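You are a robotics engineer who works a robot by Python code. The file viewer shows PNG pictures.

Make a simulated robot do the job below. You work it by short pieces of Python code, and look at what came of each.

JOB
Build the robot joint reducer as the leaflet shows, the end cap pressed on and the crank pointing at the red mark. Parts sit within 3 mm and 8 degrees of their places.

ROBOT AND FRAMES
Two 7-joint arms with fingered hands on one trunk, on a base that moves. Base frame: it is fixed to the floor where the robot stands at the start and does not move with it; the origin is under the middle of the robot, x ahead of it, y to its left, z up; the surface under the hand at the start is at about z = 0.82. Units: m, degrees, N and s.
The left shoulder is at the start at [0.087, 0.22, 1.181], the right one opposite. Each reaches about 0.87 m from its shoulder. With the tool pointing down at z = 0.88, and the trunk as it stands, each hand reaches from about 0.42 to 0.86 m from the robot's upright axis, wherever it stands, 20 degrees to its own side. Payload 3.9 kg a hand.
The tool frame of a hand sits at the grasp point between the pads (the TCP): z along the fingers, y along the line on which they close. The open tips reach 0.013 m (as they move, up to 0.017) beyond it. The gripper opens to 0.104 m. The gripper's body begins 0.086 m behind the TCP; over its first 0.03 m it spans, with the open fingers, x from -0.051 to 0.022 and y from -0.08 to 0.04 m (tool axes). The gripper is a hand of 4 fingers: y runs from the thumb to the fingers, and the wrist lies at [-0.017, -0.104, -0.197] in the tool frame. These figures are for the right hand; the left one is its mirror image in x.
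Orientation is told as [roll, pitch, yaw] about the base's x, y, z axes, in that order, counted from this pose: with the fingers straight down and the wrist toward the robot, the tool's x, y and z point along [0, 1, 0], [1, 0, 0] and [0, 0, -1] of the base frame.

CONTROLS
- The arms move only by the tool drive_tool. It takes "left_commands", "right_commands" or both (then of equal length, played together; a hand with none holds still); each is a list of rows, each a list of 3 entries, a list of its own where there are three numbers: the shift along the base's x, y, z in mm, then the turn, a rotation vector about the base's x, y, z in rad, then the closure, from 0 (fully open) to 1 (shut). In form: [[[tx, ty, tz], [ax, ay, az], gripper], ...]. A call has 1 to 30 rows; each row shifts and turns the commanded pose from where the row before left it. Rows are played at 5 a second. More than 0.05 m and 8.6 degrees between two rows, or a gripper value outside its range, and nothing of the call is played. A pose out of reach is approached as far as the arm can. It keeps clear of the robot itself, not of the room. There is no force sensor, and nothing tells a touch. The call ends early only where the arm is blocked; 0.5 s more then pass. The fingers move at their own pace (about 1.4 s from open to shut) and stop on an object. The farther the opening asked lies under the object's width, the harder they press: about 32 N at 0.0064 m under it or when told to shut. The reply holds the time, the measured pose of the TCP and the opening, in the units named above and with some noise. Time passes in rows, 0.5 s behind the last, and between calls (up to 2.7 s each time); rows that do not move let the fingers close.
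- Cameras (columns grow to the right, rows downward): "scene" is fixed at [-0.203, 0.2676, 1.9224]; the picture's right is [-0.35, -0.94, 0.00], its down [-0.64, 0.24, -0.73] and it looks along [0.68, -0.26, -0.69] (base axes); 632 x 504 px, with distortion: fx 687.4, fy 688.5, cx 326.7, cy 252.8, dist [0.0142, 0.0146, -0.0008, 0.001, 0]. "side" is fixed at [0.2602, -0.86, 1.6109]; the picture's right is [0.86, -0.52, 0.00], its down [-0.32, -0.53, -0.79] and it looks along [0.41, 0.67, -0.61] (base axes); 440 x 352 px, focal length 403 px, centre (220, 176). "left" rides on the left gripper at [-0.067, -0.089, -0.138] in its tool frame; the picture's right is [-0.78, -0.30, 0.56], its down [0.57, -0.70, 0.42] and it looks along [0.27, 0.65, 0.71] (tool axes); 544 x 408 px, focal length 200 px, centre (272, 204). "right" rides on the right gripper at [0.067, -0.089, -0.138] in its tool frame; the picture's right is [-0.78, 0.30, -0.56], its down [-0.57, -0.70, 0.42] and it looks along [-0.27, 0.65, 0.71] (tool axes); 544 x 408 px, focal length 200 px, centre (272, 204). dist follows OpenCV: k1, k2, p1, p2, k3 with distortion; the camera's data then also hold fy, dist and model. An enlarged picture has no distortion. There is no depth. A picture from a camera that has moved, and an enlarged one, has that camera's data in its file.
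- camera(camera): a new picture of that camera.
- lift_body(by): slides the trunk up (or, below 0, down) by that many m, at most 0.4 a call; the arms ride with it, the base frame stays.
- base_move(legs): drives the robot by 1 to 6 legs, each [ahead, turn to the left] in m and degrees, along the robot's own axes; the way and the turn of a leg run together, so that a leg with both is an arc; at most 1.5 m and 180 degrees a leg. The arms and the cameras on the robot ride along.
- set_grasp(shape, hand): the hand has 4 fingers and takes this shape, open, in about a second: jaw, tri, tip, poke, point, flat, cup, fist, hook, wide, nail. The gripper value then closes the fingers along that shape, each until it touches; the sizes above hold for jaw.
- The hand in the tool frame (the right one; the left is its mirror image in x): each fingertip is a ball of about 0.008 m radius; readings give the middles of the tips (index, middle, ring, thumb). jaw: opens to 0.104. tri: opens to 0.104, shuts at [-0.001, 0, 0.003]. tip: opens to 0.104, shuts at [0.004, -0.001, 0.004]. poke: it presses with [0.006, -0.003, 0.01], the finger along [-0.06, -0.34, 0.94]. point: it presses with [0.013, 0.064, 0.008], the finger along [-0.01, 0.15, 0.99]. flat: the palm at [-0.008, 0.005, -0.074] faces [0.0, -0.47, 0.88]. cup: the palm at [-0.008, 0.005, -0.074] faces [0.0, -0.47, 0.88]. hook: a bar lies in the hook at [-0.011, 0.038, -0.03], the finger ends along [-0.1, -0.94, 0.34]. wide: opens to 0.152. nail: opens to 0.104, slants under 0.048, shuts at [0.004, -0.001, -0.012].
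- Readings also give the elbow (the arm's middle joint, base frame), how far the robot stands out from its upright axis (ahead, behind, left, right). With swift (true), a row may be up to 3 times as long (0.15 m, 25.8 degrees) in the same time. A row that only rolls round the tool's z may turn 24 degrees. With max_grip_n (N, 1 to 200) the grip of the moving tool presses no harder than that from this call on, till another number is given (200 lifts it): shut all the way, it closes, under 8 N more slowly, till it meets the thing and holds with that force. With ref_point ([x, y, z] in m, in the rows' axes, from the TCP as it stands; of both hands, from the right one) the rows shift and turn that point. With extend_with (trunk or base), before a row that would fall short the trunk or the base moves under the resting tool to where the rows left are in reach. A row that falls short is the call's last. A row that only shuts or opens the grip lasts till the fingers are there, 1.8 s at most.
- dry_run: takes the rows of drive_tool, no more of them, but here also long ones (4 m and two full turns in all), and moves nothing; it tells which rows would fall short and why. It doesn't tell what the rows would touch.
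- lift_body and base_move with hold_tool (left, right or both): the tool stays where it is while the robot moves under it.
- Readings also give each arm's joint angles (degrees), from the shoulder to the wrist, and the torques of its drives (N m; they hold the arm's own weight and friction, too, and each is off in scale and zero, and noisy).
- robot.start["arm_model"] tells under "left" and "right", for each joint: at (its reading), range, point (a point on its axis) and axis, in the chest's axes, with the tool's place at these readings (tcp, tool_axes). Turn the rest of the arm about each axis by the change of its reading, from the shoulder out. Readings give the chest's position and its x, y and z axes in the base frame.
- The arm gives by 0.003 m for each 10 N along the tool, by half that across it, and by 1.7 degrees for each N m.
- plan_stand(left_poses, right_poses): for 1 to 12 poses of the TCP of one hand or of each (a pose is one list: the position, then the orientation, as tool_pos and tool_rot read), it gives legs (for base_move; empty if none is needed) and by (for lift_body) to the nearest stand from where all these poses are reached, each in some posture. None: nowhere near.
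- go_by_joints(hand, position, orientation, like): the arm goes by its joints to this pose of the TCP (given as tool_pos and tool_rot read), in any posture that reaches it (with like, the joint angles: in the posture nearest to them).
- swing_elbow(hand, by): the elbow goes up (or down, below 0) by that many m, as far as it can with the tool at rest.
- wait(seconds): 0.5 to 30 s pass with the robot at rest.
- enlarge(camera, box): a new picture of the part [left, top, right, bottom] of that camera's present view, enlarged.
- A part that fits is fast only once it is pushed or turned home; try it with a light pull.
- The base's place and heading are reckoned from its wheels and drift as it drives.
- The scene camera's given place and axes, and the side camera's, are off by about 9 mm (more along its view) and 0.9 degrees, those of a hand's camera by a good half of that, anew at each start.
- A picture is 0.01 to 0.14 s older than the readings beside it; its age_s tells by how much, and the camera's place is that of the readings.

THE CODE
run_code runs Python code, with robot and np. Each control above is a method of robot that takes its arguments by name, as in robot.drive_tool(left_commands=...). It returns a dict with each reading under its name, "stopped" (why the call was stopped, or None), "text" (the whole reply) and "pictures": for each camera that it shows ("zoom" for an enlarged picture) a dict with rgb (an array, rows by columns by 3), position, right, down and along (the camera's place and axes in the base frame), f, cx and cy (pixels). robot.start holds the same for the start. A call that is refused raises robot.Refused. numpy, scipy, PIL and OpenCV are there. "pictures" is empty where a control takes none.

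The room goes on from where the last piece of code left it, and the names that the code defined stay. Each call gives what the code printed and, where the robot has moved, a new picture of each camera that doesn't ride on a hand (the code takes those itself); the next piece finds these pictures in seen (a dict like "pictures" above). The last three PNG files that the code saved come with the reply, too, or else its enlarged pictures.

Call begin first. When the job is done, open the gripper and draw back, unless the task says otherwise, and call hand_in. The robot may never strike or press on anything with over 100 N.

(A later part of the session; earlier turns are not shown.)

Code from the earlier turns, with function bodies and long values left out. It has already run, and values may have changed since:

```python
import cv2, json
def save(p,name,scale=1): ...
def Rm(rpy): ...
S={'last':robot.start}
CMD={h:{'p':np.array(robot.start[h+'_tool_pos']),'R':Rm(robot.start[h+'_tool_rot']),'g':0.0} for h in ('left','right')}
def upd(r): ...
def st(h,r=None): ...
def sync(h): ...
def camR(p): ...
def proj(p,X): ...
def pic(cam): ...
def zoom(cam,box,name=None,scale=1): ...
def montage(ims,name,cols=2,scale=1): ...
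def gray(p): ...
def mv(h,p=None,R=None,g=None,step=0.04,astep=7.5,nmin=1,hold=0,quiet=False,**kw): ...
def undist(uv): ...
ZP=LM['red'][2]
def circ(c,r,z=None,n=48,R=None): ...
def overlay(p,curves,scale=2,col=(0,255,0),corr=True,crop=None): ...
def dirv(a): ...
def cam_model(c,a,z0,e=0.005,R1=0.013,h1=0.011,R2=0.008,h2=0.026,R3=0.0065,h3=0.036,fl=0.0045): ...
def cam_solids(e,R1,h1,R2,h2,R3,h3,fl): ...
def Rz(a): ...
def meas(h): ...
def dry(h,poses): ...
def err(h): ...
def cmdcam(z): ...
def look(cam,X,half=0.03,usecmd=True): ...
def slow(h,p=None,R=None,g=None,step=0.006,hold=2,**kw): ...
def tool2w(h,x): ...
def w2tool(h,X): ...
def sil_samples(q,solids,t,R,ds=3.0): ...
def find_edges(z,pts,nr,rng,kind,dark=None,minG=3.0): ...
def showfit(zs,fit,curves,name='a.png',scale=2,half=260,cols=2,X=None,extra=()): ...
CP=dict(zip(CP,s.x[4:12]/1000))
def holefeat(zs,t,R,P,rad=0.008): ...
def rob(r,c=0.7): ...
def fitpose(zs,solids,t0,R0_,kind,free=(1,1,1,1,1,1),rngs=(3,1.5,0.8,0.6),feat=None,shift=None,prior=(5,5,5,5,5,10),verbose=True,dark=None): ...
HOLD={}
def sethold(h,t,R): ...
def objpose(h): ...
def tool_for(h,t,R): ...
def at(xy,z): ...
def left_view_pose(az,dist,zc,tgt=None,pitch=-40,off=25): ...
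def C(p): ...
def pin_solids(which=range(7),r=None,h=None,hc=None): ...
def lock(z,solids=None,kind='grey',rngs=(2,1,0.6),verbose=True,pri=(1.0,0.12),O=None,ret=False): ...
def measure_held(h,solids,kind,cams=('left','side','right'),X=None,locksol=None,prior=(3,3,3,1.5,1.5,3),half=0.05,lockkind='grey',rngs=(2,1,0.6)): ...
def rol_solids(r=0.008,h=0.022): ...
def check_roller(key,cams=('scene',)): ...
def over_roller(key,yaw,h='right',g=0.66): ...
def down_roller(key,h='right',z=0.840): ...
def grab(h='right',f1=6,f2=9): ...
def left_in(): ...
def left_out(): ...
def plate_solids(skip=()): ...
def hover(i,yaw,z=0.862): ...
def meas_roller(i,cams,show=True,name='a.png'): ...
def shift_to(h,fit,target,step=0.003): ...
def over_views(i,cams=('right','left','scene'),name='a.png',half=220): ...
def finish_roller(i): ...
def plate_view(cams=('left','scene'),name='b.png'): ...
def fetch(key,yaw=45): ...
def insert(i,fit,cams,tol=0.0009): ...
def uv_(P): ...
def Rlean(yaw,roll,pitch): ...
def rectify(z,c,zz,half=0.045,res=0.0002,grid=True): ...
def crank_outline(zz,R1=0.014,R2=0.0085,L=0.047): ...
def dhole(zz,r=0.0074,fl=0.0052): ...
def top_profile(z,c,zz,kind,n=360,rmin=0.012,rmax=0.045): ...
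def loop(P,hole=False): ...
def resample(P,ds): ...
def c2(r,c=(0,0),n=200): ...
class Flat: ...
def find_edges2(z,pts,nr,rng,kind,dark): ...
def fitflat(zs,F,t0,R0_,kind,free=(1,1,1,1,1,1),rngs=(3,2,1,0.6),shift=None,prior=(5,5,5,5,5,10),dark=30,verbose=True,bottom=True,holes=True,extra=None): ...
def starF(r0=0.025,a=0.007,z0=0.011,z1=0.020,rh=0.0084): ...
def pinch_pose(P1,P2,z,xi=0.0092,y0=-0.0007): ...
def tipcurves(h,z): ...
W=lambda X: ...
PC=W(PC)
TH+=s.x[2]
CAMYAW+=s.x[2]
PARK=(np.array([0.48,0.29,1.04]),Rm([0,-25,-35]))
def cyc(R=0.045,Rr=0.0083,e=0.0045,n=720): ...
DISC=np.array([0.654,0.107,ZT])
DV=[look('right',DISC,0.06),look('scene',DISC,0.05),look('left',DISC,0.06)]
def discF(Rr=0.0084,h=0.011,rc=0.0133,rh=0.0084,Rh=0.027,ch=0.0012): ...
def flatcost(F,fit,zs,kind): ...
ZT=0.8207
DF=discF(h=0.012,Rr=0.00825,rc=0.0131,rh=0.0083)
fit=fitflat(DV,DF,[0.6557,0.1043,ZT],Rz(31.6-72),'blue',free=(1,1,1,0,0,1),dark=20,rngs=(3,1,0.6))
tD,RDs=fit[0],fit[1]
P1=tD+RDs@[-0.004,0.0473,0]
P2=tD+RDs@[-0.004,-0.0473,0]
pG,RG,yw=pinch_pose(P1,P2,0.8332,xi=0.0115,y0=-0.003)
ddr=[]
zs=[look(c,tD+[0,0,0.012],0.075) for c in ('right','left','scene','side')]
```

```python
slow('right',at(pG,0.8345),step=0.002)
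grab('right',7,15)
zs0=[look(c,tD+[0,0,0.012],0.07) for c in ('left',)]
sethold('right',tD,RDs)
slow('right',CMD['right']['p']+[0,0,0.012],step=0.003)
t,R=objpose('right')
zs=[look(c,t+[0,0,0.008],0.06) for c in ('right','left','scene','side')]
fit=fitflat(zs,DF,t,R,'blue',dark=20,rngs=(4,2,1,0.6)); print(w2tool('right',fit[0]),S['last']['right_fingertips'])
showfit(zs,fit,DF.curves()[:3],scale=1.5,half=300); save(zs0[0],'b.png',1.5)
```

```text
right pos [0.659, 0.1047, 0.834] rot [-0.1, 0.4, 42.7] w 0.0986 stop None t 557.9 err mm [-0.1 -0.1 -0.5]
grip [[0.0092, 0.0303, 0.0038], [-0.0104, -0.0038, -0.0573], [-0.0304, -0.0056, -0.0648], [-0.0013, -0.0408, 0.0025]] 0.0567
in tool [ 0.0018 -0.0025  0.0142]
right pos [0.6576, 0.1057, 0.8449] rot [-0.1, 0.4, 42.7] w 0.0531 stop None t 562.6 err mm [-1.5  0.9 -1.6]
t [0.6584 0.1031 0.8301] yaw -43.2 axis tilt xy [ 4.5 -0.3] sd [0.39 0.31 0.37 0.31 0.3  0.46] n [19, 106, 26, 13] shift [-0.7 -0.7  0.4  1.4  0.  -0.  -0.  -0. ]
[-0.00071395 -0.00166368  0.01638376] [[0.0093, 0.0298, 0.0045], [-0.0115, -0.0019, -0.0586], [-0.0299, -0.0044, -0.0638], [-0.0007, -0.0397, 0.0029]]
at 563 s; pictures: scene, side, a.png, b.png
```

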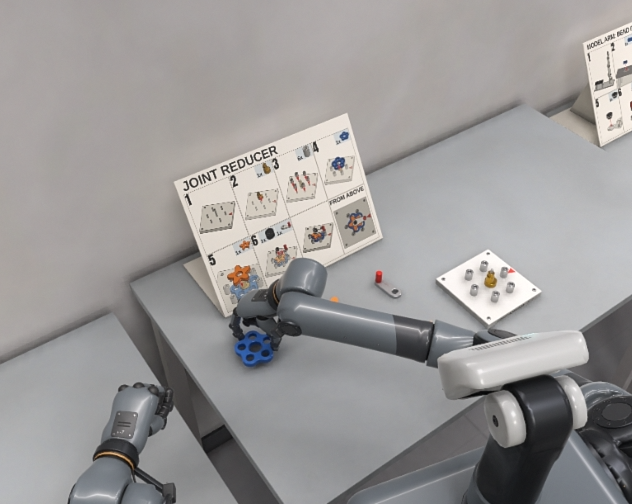

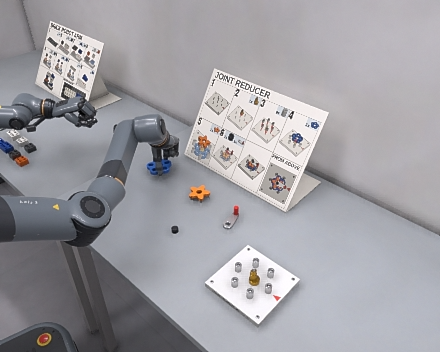

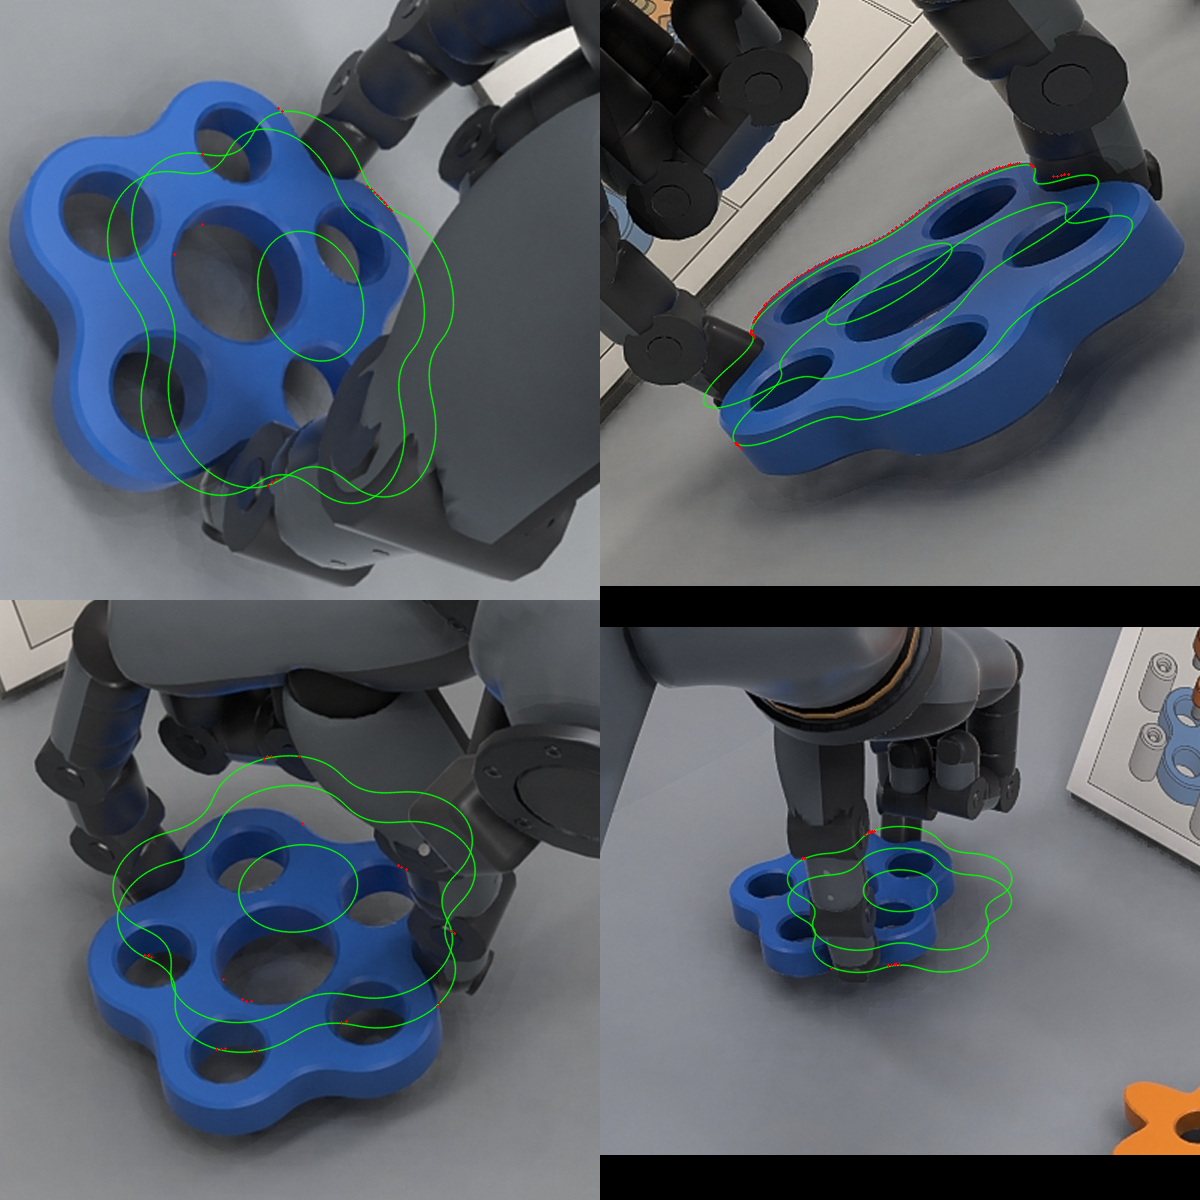

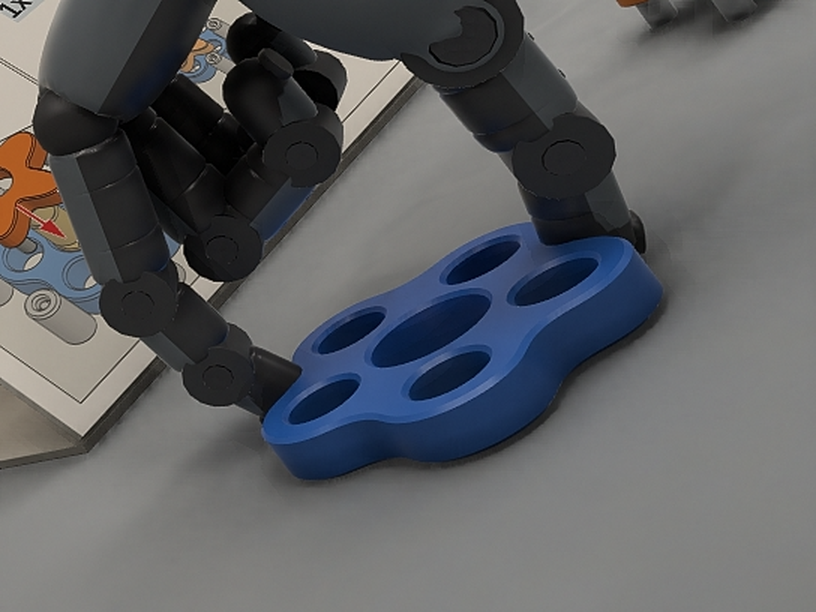

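```python
slow('right',at(CMD['right']['p'],0.8348),step=0.002)
mv('right',g=0.3,quiet=True); mv('right',nmin=2,quiet=True)
slow('right',at(CMD['right']['p'],0.92),step=0.01)
t0=tD-0.017*RDs[:,0]
zs=[look(c,t0+[0,0,0.008],0.06) for c in ('right','left','scene','side')]
montage([rectify(z,t0,ZT+0.012,0.05,0.0002) for z in zs],'a.png',4); print(t0)
for y in (-109,-95):
    dry('right',[([0.62,-0.2,0.97],Rm([0,0,-20])),(at(PC,0.93),Rm([0,0,y])),(at(PC,0.85),Rm([0,0,y]))])
```

```text
right pos [0.6584, 0.1057, 0.8337] rot [-0.1, 0.4, 42.7] w 0.0532 stop None t 564.3 err mm [-0.7  0.9 -1.1]
right pos [0.6595, 0.1065, 0.9189] rot [-0.1, 0.4, 42.6] w 0.0718 stop None t 568.6 err mm [ 0.4  1.7 -1.1]
[0.64313315 0.11539901 0.82025444]
5 every row is in reach
right fingertips at the last pose, as now bent (base frame): [[0.635, -0.451, 0.844], [0.63, -0.4, 0.894], [0.613, -0.39, 0.902], [0.653, -0.364, 0.845]]
5 every row is in reach
right fingertips at the last pose, as now bent (base frame): [[0.646, -0.451, 0.844], [0.628, -0.402, 0.894], [0.61, -0.397, 0.902], [0.643, -0.361, 0.845]]
at 569 s; pictures: scene, side, a.png
```

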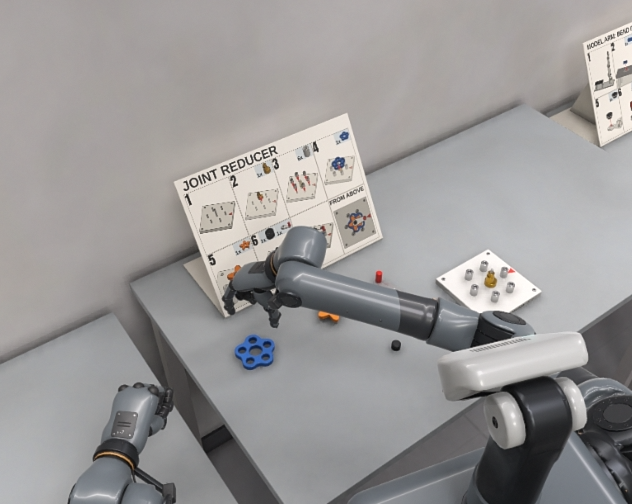

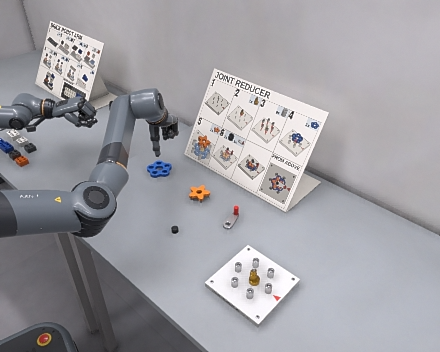

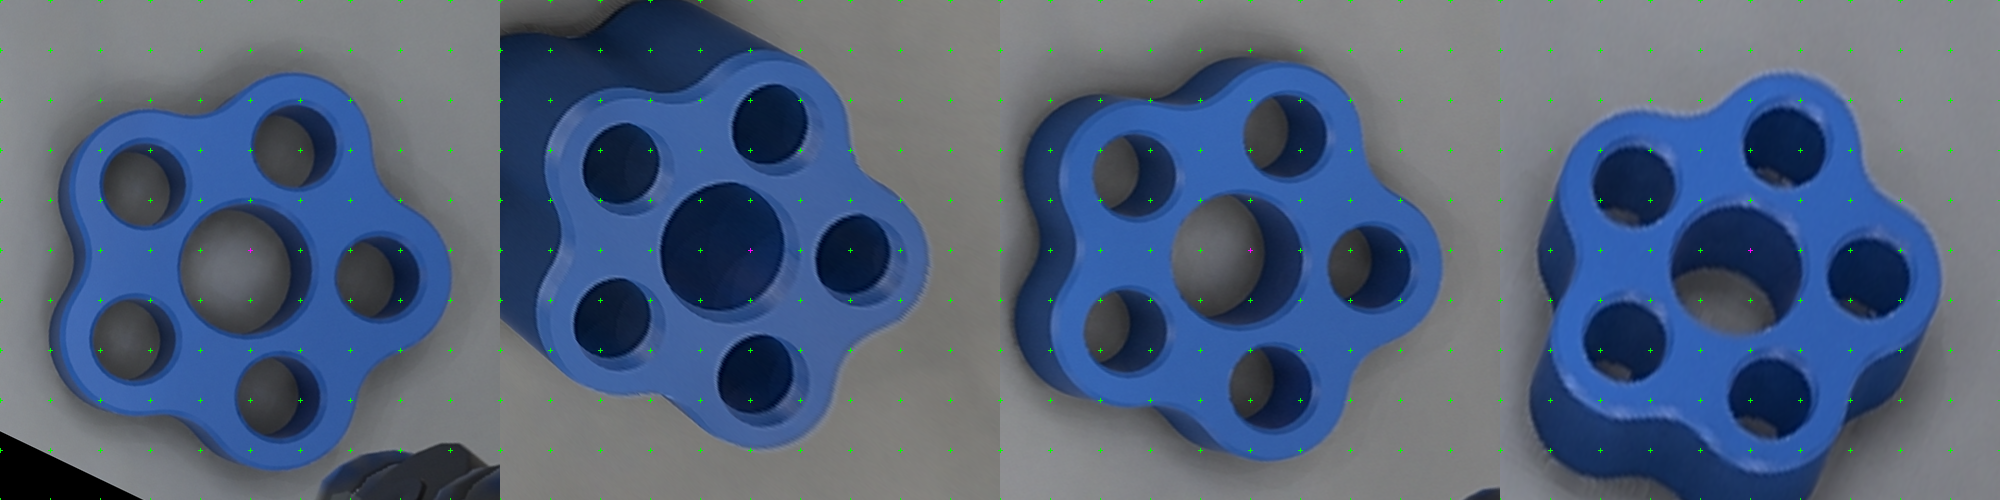

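```python
fit=fitflat(zs,DF,[0.641,0.113,ZT],Rz(-40),'blue',free=(1,1,1,0,0,1),dark=20,rngs=(3,1,0.6)); tD,RDs=fit[0],fit[1]
upd(robot.set_grasp(shape='tri',hand='right')); CMD['right']['g']=0
mv('right',[0.62,-0.10,0.97],Rm([0,0,30]),g=0.72,step=0.035)
Ra=Rm([0,0,0]); go=np.array([-0.0025,-0.0015,0])
mv('right',at(PC,0.93)-Ra@go,Ra,step=0.035,hold=2)
left_in()
slow('right',at(PC,ZP+0.0285)-Ra@go,step=0.006)
zs=[lock(look(c,at(PC,0.86),0.045),plate_solids(),verbose=False) for c in ('left','side','right')]
def tip3(h,z): return [(circ(tool2w(h,t_),0.008,R=camR(C(z)).T),(255,255,0)) for t_ in np.array(S['last'][h+'_fingertips'])[[0,1,3]]]
montage([overlay(z,tip3('right',z),1) for z in zs],'a.png',3)
```

```text
t [0.6417 0.1133 0.8199] yaw -39.4 axis tilt xy [0. 0.] sd [0.1  0.12 0.14 5.   5.   0.06] n [635, 276, 555, 322] shift [ 1.9  1.1  0.4  0.2  0.  -0.2 -0.2  0. ]
right pos [0.6203, -0.0981, 0.9699] rot [-0.2, 0.0, 30.0] w 0.0296 stop None t 571.6 err mm [ 0.3  1.9 -0.1]
right pos [0.6389, -0.4023, 0.9293] rot [-0.1, -0.1, 0.2] w 0.0298 stop None t 574.0 err mm [-1.9  2.3 -0.7]
right pos [0.6411, -0.4045, 0.8641] rot [-0.1, -0.1, 0.2] w 0.0298 stop None t 581.1 err mm [ 0.3  0.1 -0.8]
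at 581 s; pictures: scene, side, a.png
```

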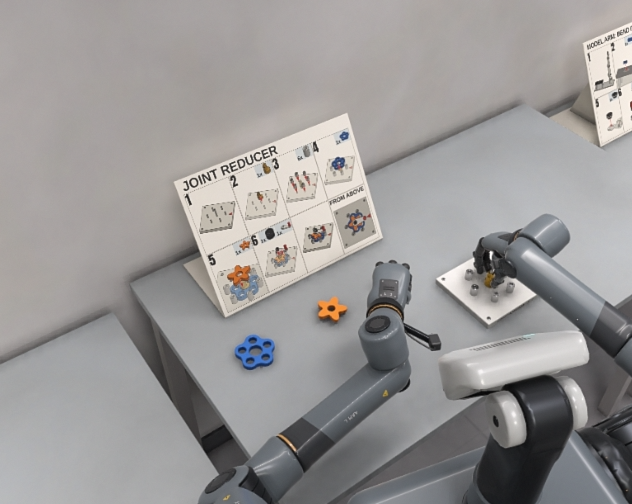

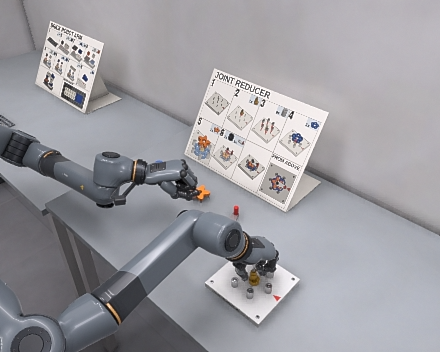

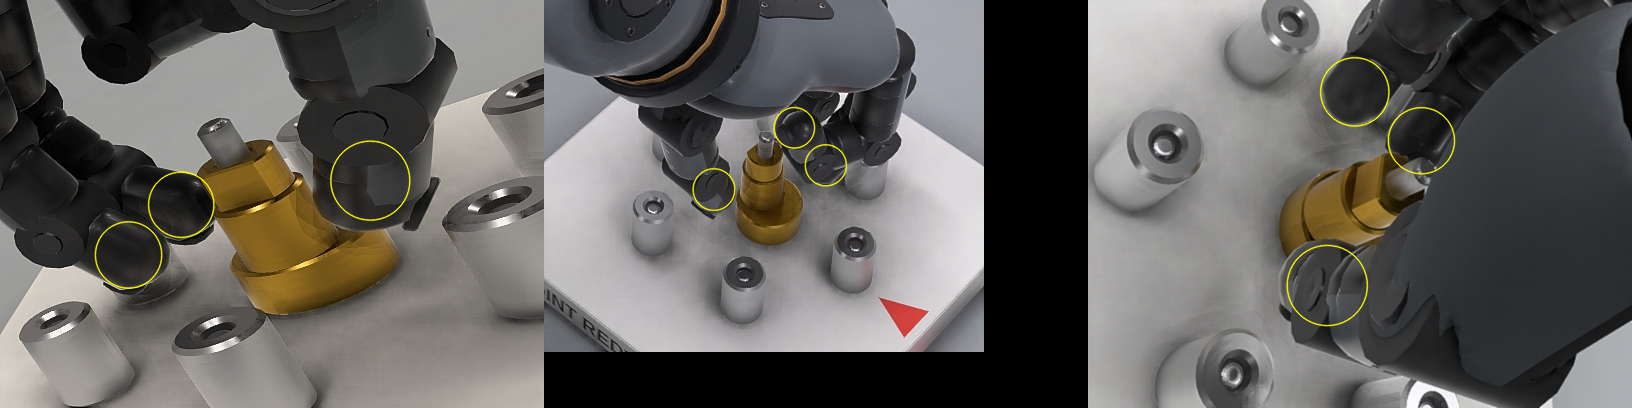

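```python
slow('right',CMD['right']['p']+[0,0,0.001],quiet=True)
mv('right',g=1.0,max_grip_n=4,quiet=True); mv('right',nmin=5,quiet=True); print(S['last']['right_fingertips'])
def turn_about(h,c,deg,astep=3,hold=2,**kw):
    n=int(np.ceil(abs(deg)/astep)); rows=[]; p=CMD[h]['p'].copy(); R=CMD[h]['R'].copy(); c=at(c,p[2]); Q=Rz(deg/n)
    for i in range(n):
        p2=c+Q@(p-c); rows.append([list(map(float,(p2-p)*1000)),[0,0,float(np.radians(deg/n))],float(CMD[h]['g'])]); p=p2; R=Q@R
    rows+=[[[0,0,0],[0,0,0],float(CMD[h]['g'])]]*hold
    r=upd(robot.drive_tool(**{h+'_commands':rows},**kw)); CMD[h].update(p=p,R=R); print(st(h),'err',((meas(h)[0]-p)*1000).round(1))
    if r['stopped'] or 'short' in r['text']: print(r['text']); sync(h); raise RuntimeError('turn failed')
turn_about('right',PC,35)
mv('right',g=0.77,quiet=True); mv('right',nmin=2,quiet=True)
slow('right',at(CMD['right']['p'],0.90),step=0.007,hold=0,quiet=True); mv('right',[0.62,-0.50,0.97],Rm([0,0,35]),step=0.025,hold=2)
def meas_cam(y0,cams=('left','scene','right'),dark=60):
    global CAMYAW
    CAMYAW=y0
    zs=[lock(look(c,at(PC,0.855),0.045),plate_solids(),verbose=False) for c in cams]
    fit=fitpose(zs,cam_solids(**CP),at(PC,ZP+0.0003),Rz(y0),'brass',free=(0,0,1,0,0,1),dark=dark,rngs=(2,1,0.6)); CAMYAW=np.degrees(np.arctan2(fit[1][1,0],fit[1][0,0])); print('rel',CAMYAW-TH)
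    showfit(zs,fit,cam_model([0,0],0,0,**CP),'b.png',scale=2,cols=3,half=200)
meas_cam(TH+30)
```

```text
[[0.0079, 0.0099, 0.0039], [-0.0117, 0.0118, 0.003], [-0.0303, -0.0056, -0.0582], [-0.0004, -0.0162, 0.0033]]
right pos [0.6387, -0.4037, 0.8637] rot [-0.1, 0.2, 35.3] w 0.0109 stop None t 587.8 err [-0.4  0.5 -2.2]
right pos [0.6201, -0.499, 0.9691] rot [-0.2, 0.1, 35.2] w 0.0244 stop None t 592.5 err mm [ 0.1  1.  -0.9]
t [ 0.6393 -0.4071  0.8368] yaw -48.9 axis tilt xy [0. 0.] sd [5.   5.   0.1  5.   5.   0.73] n [191, 128, 144] shift [-0.1  0.  -0.1  0.  -0.  -0.1]
rel 25.247714165160538
at 593 s; pictures: scene, side, b.png
```

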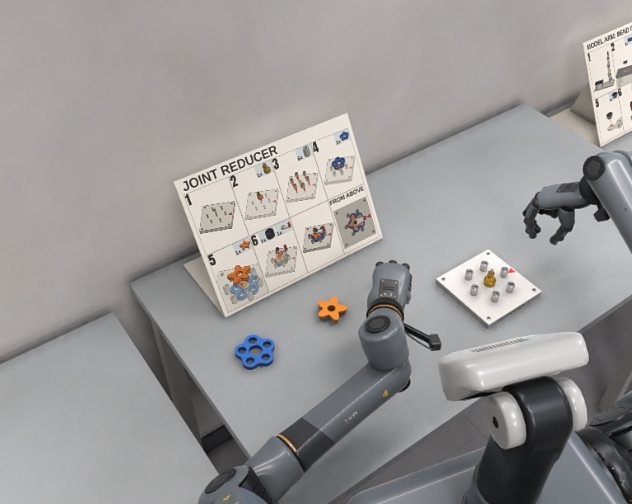

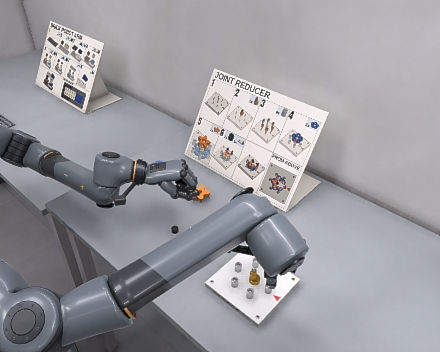

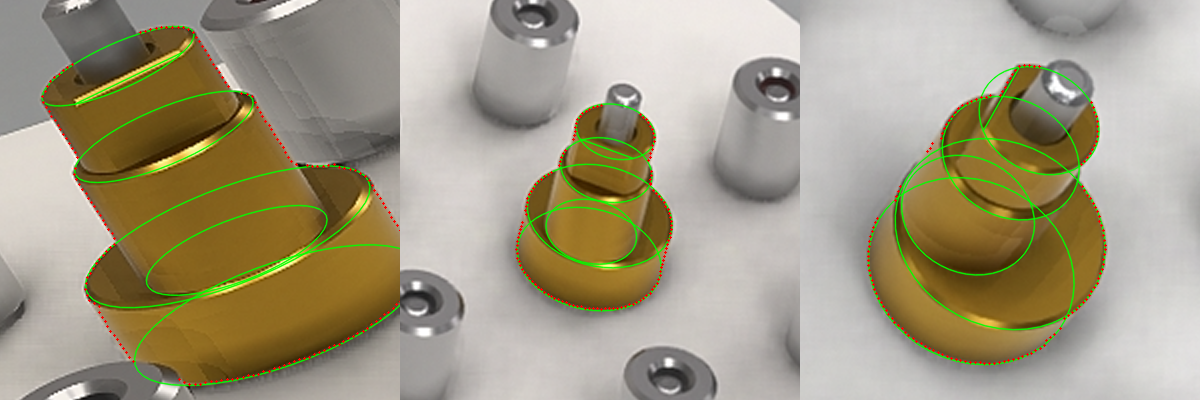

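```python
mv('left',CMD['left']['p']+[-0.03,0.05,0.04],quiet=True); mv('left',*PARK,step=0.04,quiet=True); mv('left',[0.52,0.33,0.94],Rm([0,-45,-25]),step=0.03,quiet=True)
ya=-39.4+36; RG=Rm([0,0,ya]); pG=at(tD+0.0055*dirv(ya),0.835)
mv('right',[0.62,-0.15,0.97],Rm([0,0,15]),g=0.1,step=0.035); mv('right',at(pG,0.90),RG,step=0.025,hold=2)
ddr=[]
for zz in (0.87,0.855,0.842,0.8355):
    slow('right',at(pG,zz),step=0.005,quiet=True); ddr.append(meas('right')[0]-CMD['right']['p'])
print((np.array(ddr)*1000).round(1),S['last']['right_fingertips'])
zs=[look(c,tD+[0,0,0.012],0.07) for c in ('right','left','scene','side')]
fit=fitflat(zs[:1],DF,at(tD,ZT),RDs,'blue',free=(1,1,0,0,0,1),dark=20,rngs=(3,1,0.6),shift={'right':0.01}); print(w2tool('right',fit[0]))
montage([overlay(z,[c@RDs.T+tD for c in DF.curves()[:3]]+tip3('right',z),1.3) for z in zs],'a.png')
```

```text
right pos [0.6194, -0.1493, 0.9695] rot [-0.1, 0.3, 15.2] w 0.0922 stop None t 601.3 err mm [-0.6  0.7 -0.5]
right pos [0.6491, 0.1141, 0.8991] rot [-0.3, 0.2, -3.3] w 0.0922 stop None t 604.1 err mm [ 1.9  1.1 -0.9]
[[ 1.   0.6 -1.9]
 [-0.4  1.4 -1.2]
 [ 0.5  1.1 -1.7]
 [ 1.1  1.9 -1.7]] [[0.0119, 0.0549, 0.0041], [-0.0111, 0.0536, 0.0035], [-0.0303, -0.0075, -0.0541], [0.0007, -0.0561, 0.0025]]
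t [0.6406 0.1105 0.8207] yaw -39.8 axis tilt xy [0. 0.] sd [0.06 0.05 5.   5.   5.   0.15] n [354] shift [ 0. -0.]
[-0.00291113 -0.00637274  0.0148    ]
at 610 s; pictures: scene, side, a.png
```

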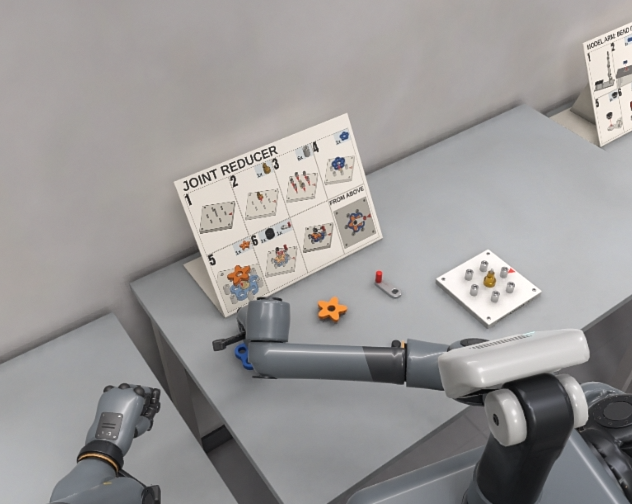

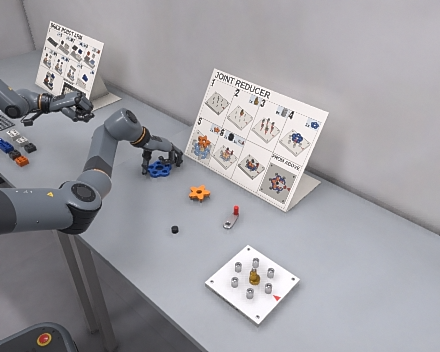

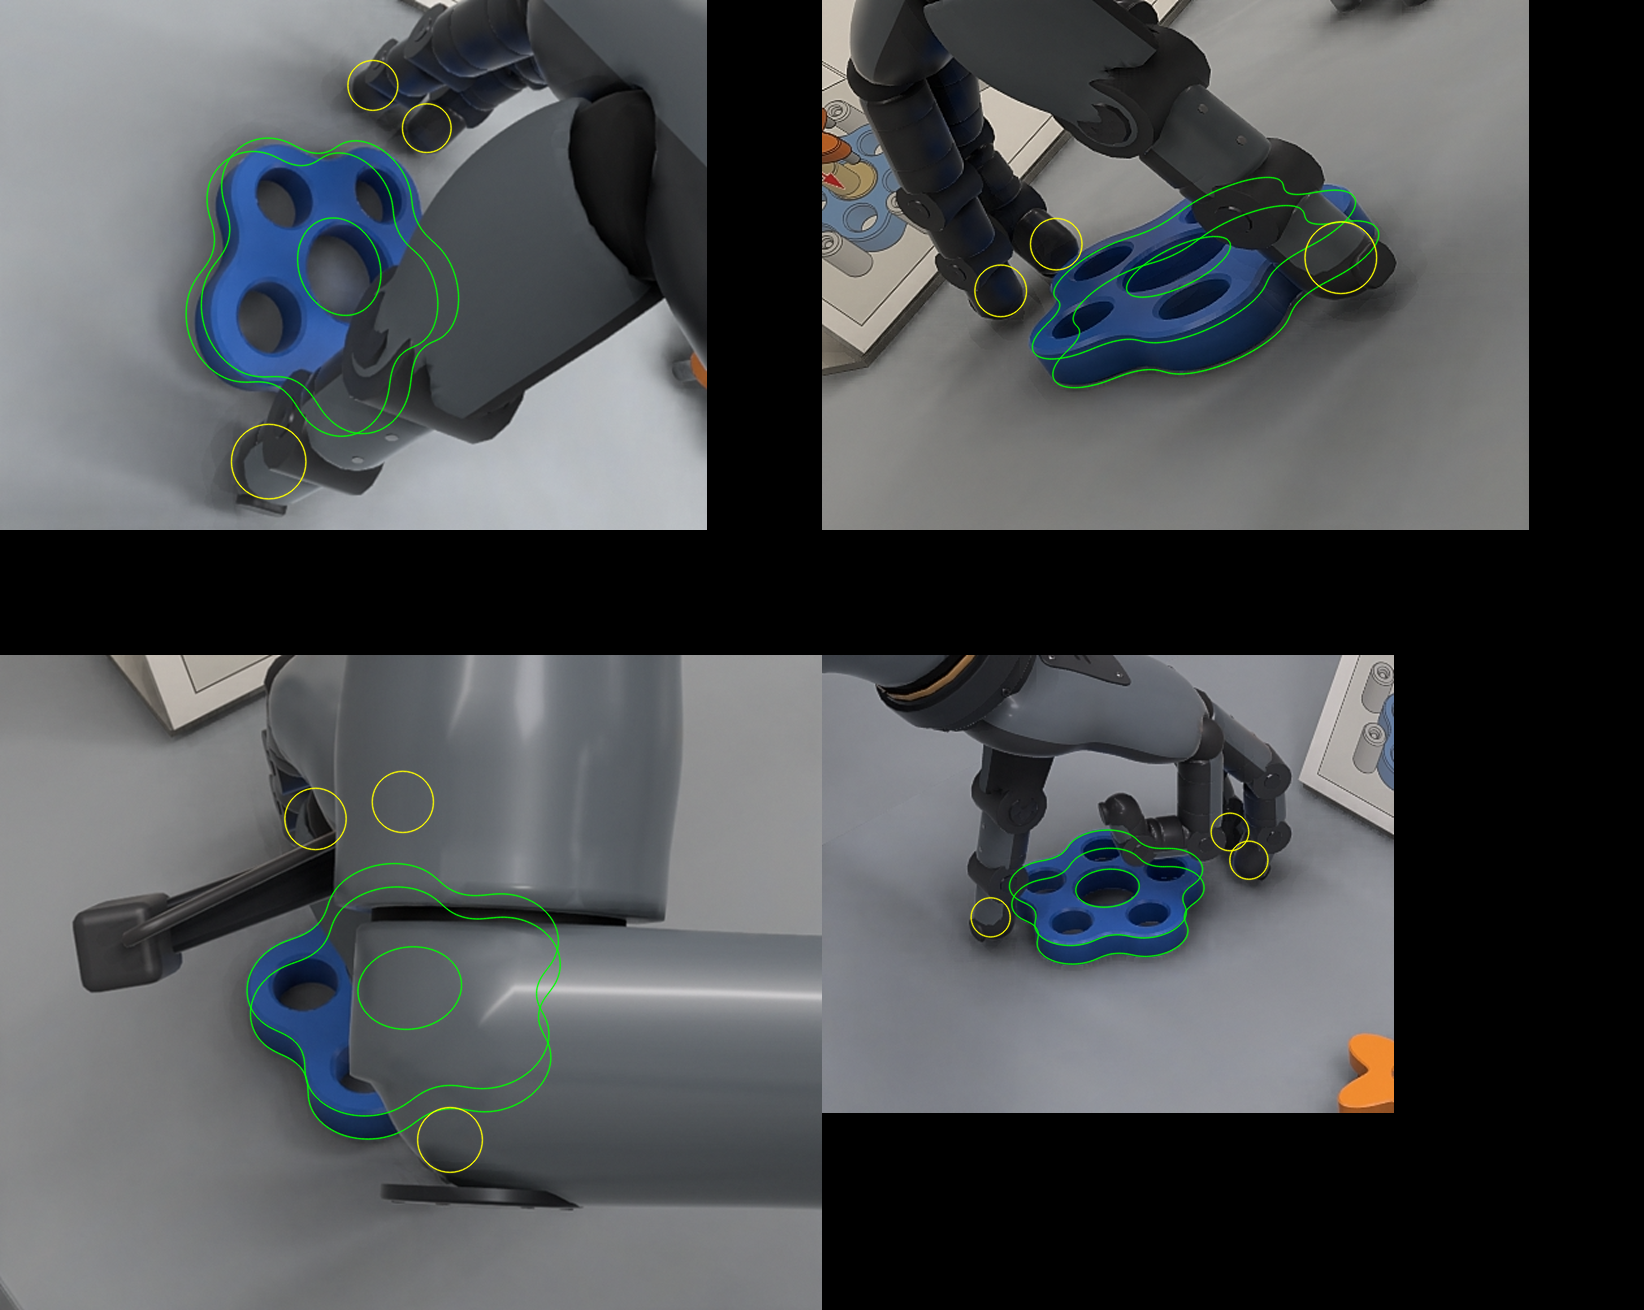

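```python
slow('right',CMD['right']['p']+[-0.0008,-0.0019,0.0003])
grab('right',6,12)
HOLD['right']=(np.array([0,-0.006,0.0135]),CMD['right']['R'].T@RDs)
slow('right',CMD['right']['p']+[0,0,0.015],step=0.003)
t,R=objpose('right')
zs=[look(c,t+[0,0,0.008],0.06) for c in ('right','left','scene','side')]
fit=fitflat(zs,DF,t,R,'blue',dark=20,rngs=(4,2,1,0.6)); print(w2tool('right',fit[0]),S['last']['right_fingertips'])
showfit(zs,fit,DF.curves()[:3],scale=1.5,half=300)
```

```text
right pos [0.6467, 0.1114, 0.8341] rot [-0.3, 0.2, -3.2] w 0.0922 stop None t 610.7 err mm [ 0.3  0.3 -1.7]
grip [[0.01, 0.0405, 0.0045], [-0.0114, 0.0373, 0.0036], [-0.03, -0.0046, -0.0636], [0.0002, -0.0369, 0.0029]] 0.0604
right pos [0.6476, 0.1116, 0.8499] rot [-0.3, 0.2, -3.2] w 0.0547 stop None t 615.7 err mm [ 1.2  0.5 -0.9]
t [0.6433 0.1111 0.8323] yaw -36.0 axis tilt xy [-3.7 -0.4] sd [0.14 0.15 0.17 0.09 0.1  0.11] n [369, 202, 172, 265] shift [ 1.5  1.2 -1.2 -0.6 -0.1 -0.1 -0.1  0.2]
[-0.00023704 -0.00308963  0.01850508] [[0.0098, 0.0366, 0.0032], [-0.0111, 0.0363, 0.0041], [-0.0295, -0.0037, -0.064], [0.0, -0.0339, 0.0022]]
at 616 s; pictures: scene, side, a.png
```

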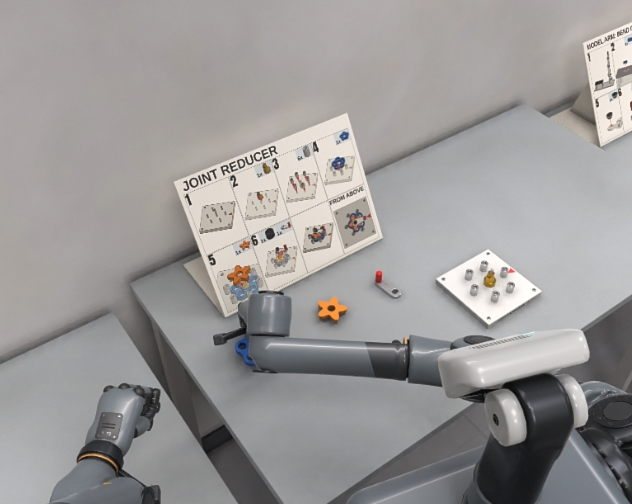

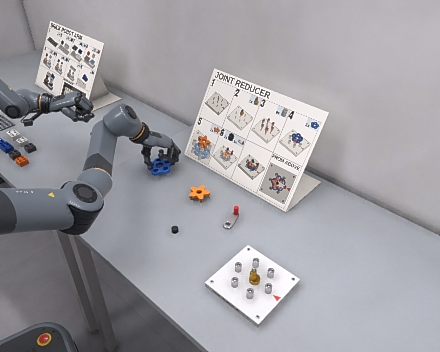

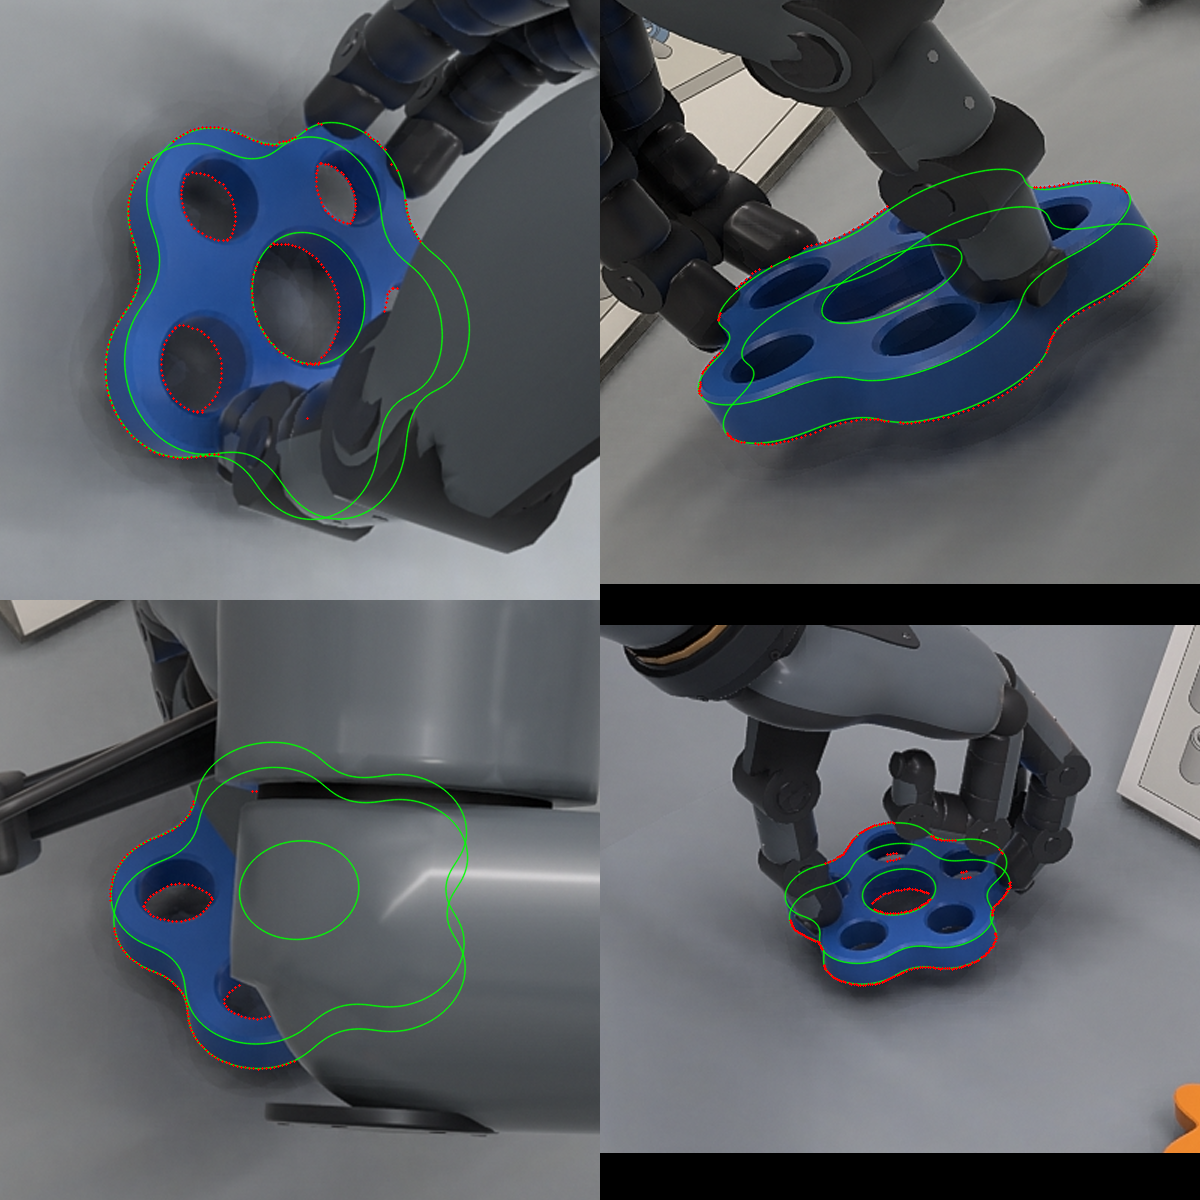

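```python
slow('right',CMD['right']['p']+[0,0,-0.0095],step=0.004,hold=0)
mv('right',g=0.1,quiet=True); mv('right',nmin=2,quiet=True)
zs=[look(c,tD+[0,0,0.008],0.06) for c in ('right','left','scene','side')]
fit=fitflat(zs,DF,at(tD,ZT),Rz(-37),'blue',free=(1,1,1,0,0,1),dark=20,rngs=(5,3,1,0.6)); print(w2tool('right',fit[0]),S['last']['right_fingertips'])
showfit(zs,fit,DF.curves()[:3],scale=1.2,half=240,cols=4)
```

```text
right pos [0.6467, 0.1121, 0.8398] rot [-0.3, 0.2, -3.3] w 0.0547 stop None t 616.7 err mm [ 0.3  1.  -1.5]
t [0.6429 0.112  0.8203] yaw -35.9 axis tilt xy [0. 0.] sd [0.13 0.14 0.16 5.   5.   0.1 ] n [378, 192, 164, 280] shift [ 2.3  1.5 -0.9 -0.5 -0.1  0.  -0.2  0.1]
[ 0.00070666 -0.0035558   0.02099749] [[0.0121, 0.0541, 0.0042], [-0.0115, 0.054, 0.0045], [-0.0298, -0.0059, -0.0538], [-0.0005, -0.0555, 0.0033]]
at 618 s; pictures: scene, side, a.png
```

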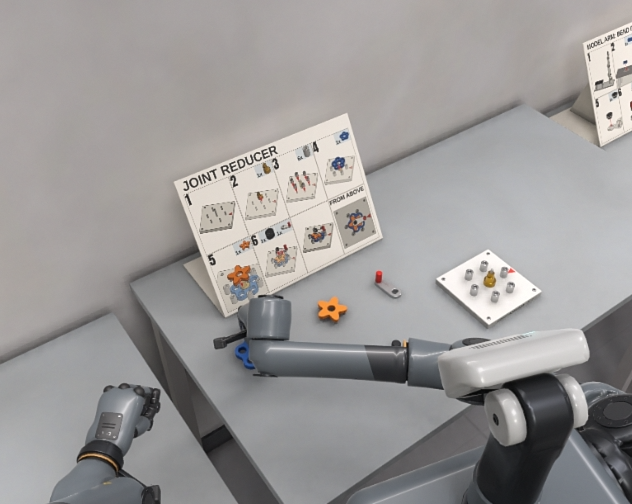

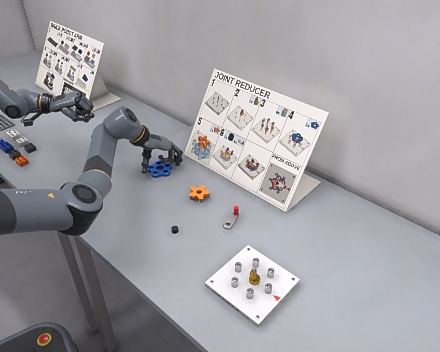

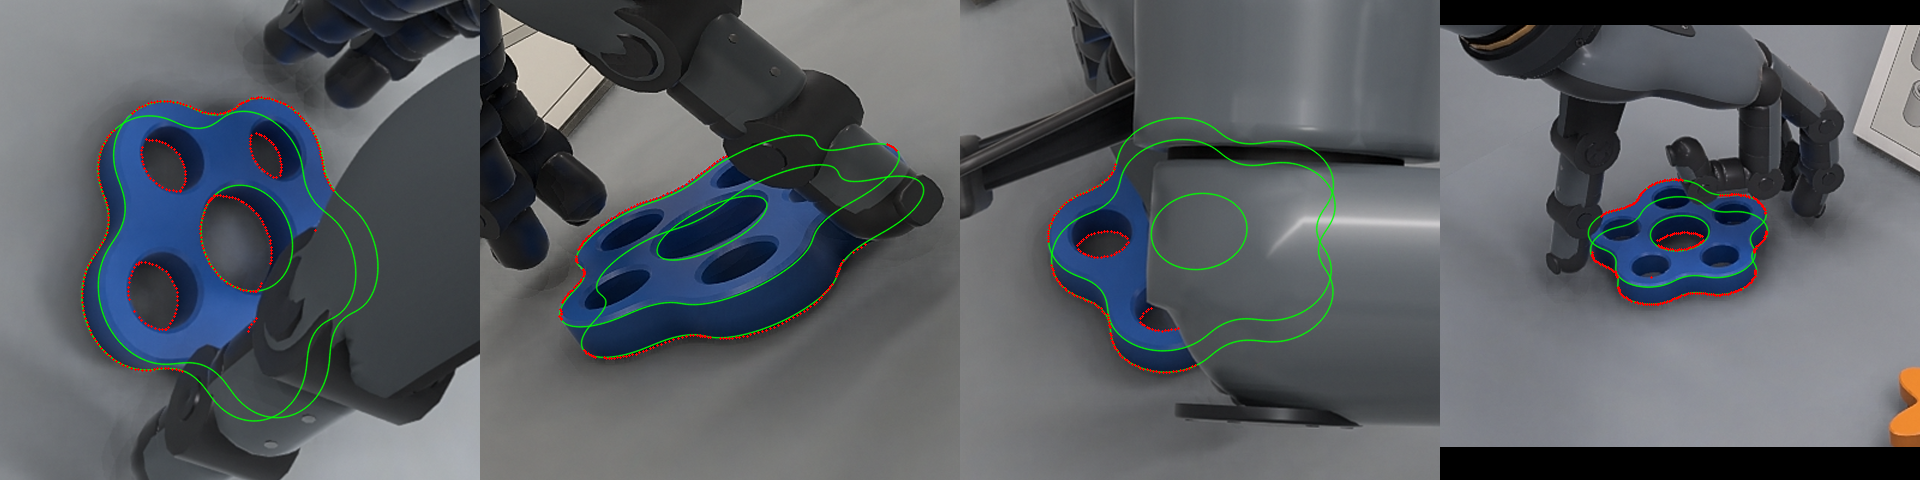

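```python
tD,RDs=fit[0],fit[1]
RG=Rlean(-3.3,0,-1.2); pG=CMD['right']['p'].copy()
slow('right',at(pG,0.8385),RG,g=0.17); mv('right',nmin=3,quiet=True)
f=C(pic('left')); tips=np.array([tool2w('right',t_) for t_ in np.array(S['last']['right_fingertips'])[[0,1,3]]])
uv=proj(f,tips); c=(uv.min(0)+uv.max(0))/2; box=[c[0]-55,c[1]-41,c[0]+55,c[1]+41]
seq=[]
for zz in (0.8385,0.837,0.8355,0.834,0.8325,0.831):
    slow('right',at(pG,zz),quiet=True,hold=3); z=zoom('left',box); seq.append(z)
    q=C(z); out=[]
    for X in list(tips)+[tD+0.04*dirv(140)]:
        u=np.round(proj(C(seq[0]),X)+[0,8]).astype(int); T=gray(seq[0])[u[1]-24:u[1]+24,u[0]-24:u[0]+24].astype(np.float32); I=gray(z)[max(u[1]-30,0):u[1]+64,max(u[0]-40,0):u[0]+54].astype(np.float32)
        m=cv2.matchTemplate(cv2.resize(I,None,fx=3,fy=3),cv2.resize(T,None,fx=3,fy=3),cv2.TM_CCOEFF_NORMED); k=np.array(cv2.minMaxLoc(m)[3])/3+[max(u[0]-40,0),max(u[1]-30,0)]-(u-24)
        dz=proj(q,X-[0,0,0.001])-proj(q,X); out.append(round(float(k@dz/(dz@dz)),1))
    print(zz,S['last']['right_tool_pos'],out,np.array(S['last']['right_fingertips'])[[0,1,3],2])
montage([seq[0],seq[3],seq[-1]],'a.png',3)
```

```text
right pos [0.6458, 0.1118, 0.837] rot [-0.3, -1.2, -3.2] w 0.086 stop None t 619.2 err mm [-0.6  0.7 -1.5]
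0.8385 [0.6458, 0.1118, 0.8371] [0.0, 0.0, 0.0, 0.0] [0.0045 0.0041 0.0027]
0.837 [0.6466, 0.1127, 0.8355] [2.3, 1.3, 2.4, 0.0] [0.0045 0.0041 0.0027]
0.8355 [0.6462, 0.1117, 0.8327] [3.6, 1.4, 3.8, 0.0] [0.0045 0.0041 0.0027]
0.834 [0.6473, 0.1129, 0.833] [4.1, 1.3, 4.2, -0.1] [0.0045 0.0041 0.0027]
0.8325 [0.6474, 0.1121, 0.8326] [4.7, 0.9, 4.9, 0.0] [0.0045 0.0041 0.0027]
0.831 [0.6474, 0.1118, 0.8325] [4.8, 1.0, 4.8, 0.0] [0.0045 0.0041 0.0027]
at 628 s; pictures: scene, side, a.png
```

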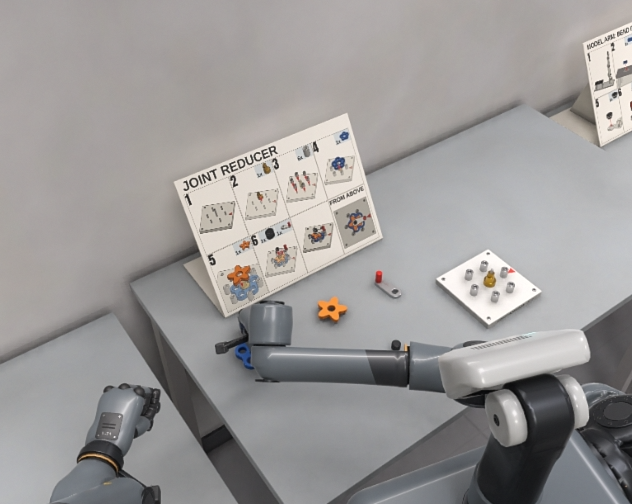

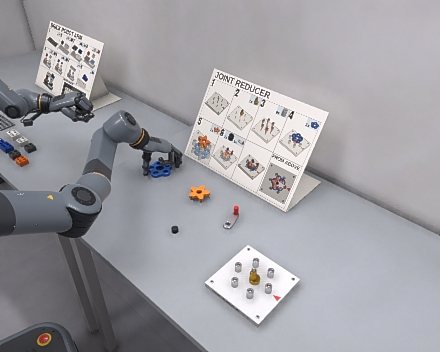

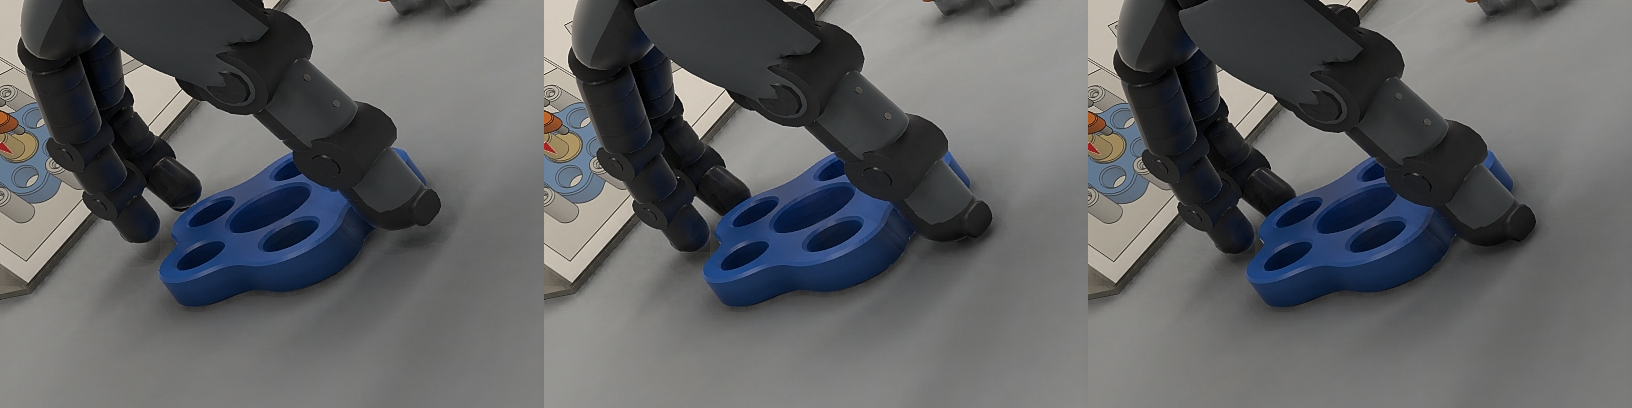

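```python
slow('right',at(pG,0.8335),quiet=True)
mv('right',g=1.0,max_grip_n=5,quiet=True); print(S['last']['right_fingertips'],S['last']['right_gripper_width'])
z1=zoom('left',box)
for i in range(2):
    r=mv('right',nmin=5,quiet=True); print(r['right_fingertips'],r['right_gripper_width'],r['right_tool_pos'])
z2=zoom('left',box)
zs=[look(c,tD+[0,0,0.008],0.06) for c in ('right','left','scene','side')]
fit=fitflat(zs,DF,at(tD,ZT),RDs,'blue',dark=20,rngs=(4,2,1,0.6)); print(w2tool('right',fit[0]))
montage([z1,z2,zs[0],zs[3]],'a.png',2,1.3)
```

```text
[[0.0092, 0.0384, 0.003], [-0.0111, 0.0393, 0.0045], [-0.0309, -0.0071, -0.057], [0.0002, -0.0399, 0.002]] 0.0609
[[0.0092, 0.0384, 0.003], [-0.0111, 0.0393, 0.0045], [-0.0308, -0.0049, -0.0622], [0.0002, -0.0394, 0.0025]] 0.0605 [0.6457, 0.1119, 0.8324]
[[0.0092, 0.0384, 0.003], [-0.0111, 0.0393, 0.0045], [-0.0308, -0.0049, -0.0622], [0.0002, -0.0394, 0.0025]] 0.0605 [0.6457, 0.1119, 0.8324]
t [0.6426 0.1119 0.8204] yaw -40.2 axis tilt xy [-0.1 -0. ] sd [0.14 0.15 0.17 0.1  0.1  0.12] n [350, 192, 162, 222] shift [ 2.1  0.6 -0.7  0.4 -0.1 -0.  -0.1  0. ]
[ 0.00058525 -0.00412177  0.01303456]
at 633 s; pictures: scene, side, a.png
```

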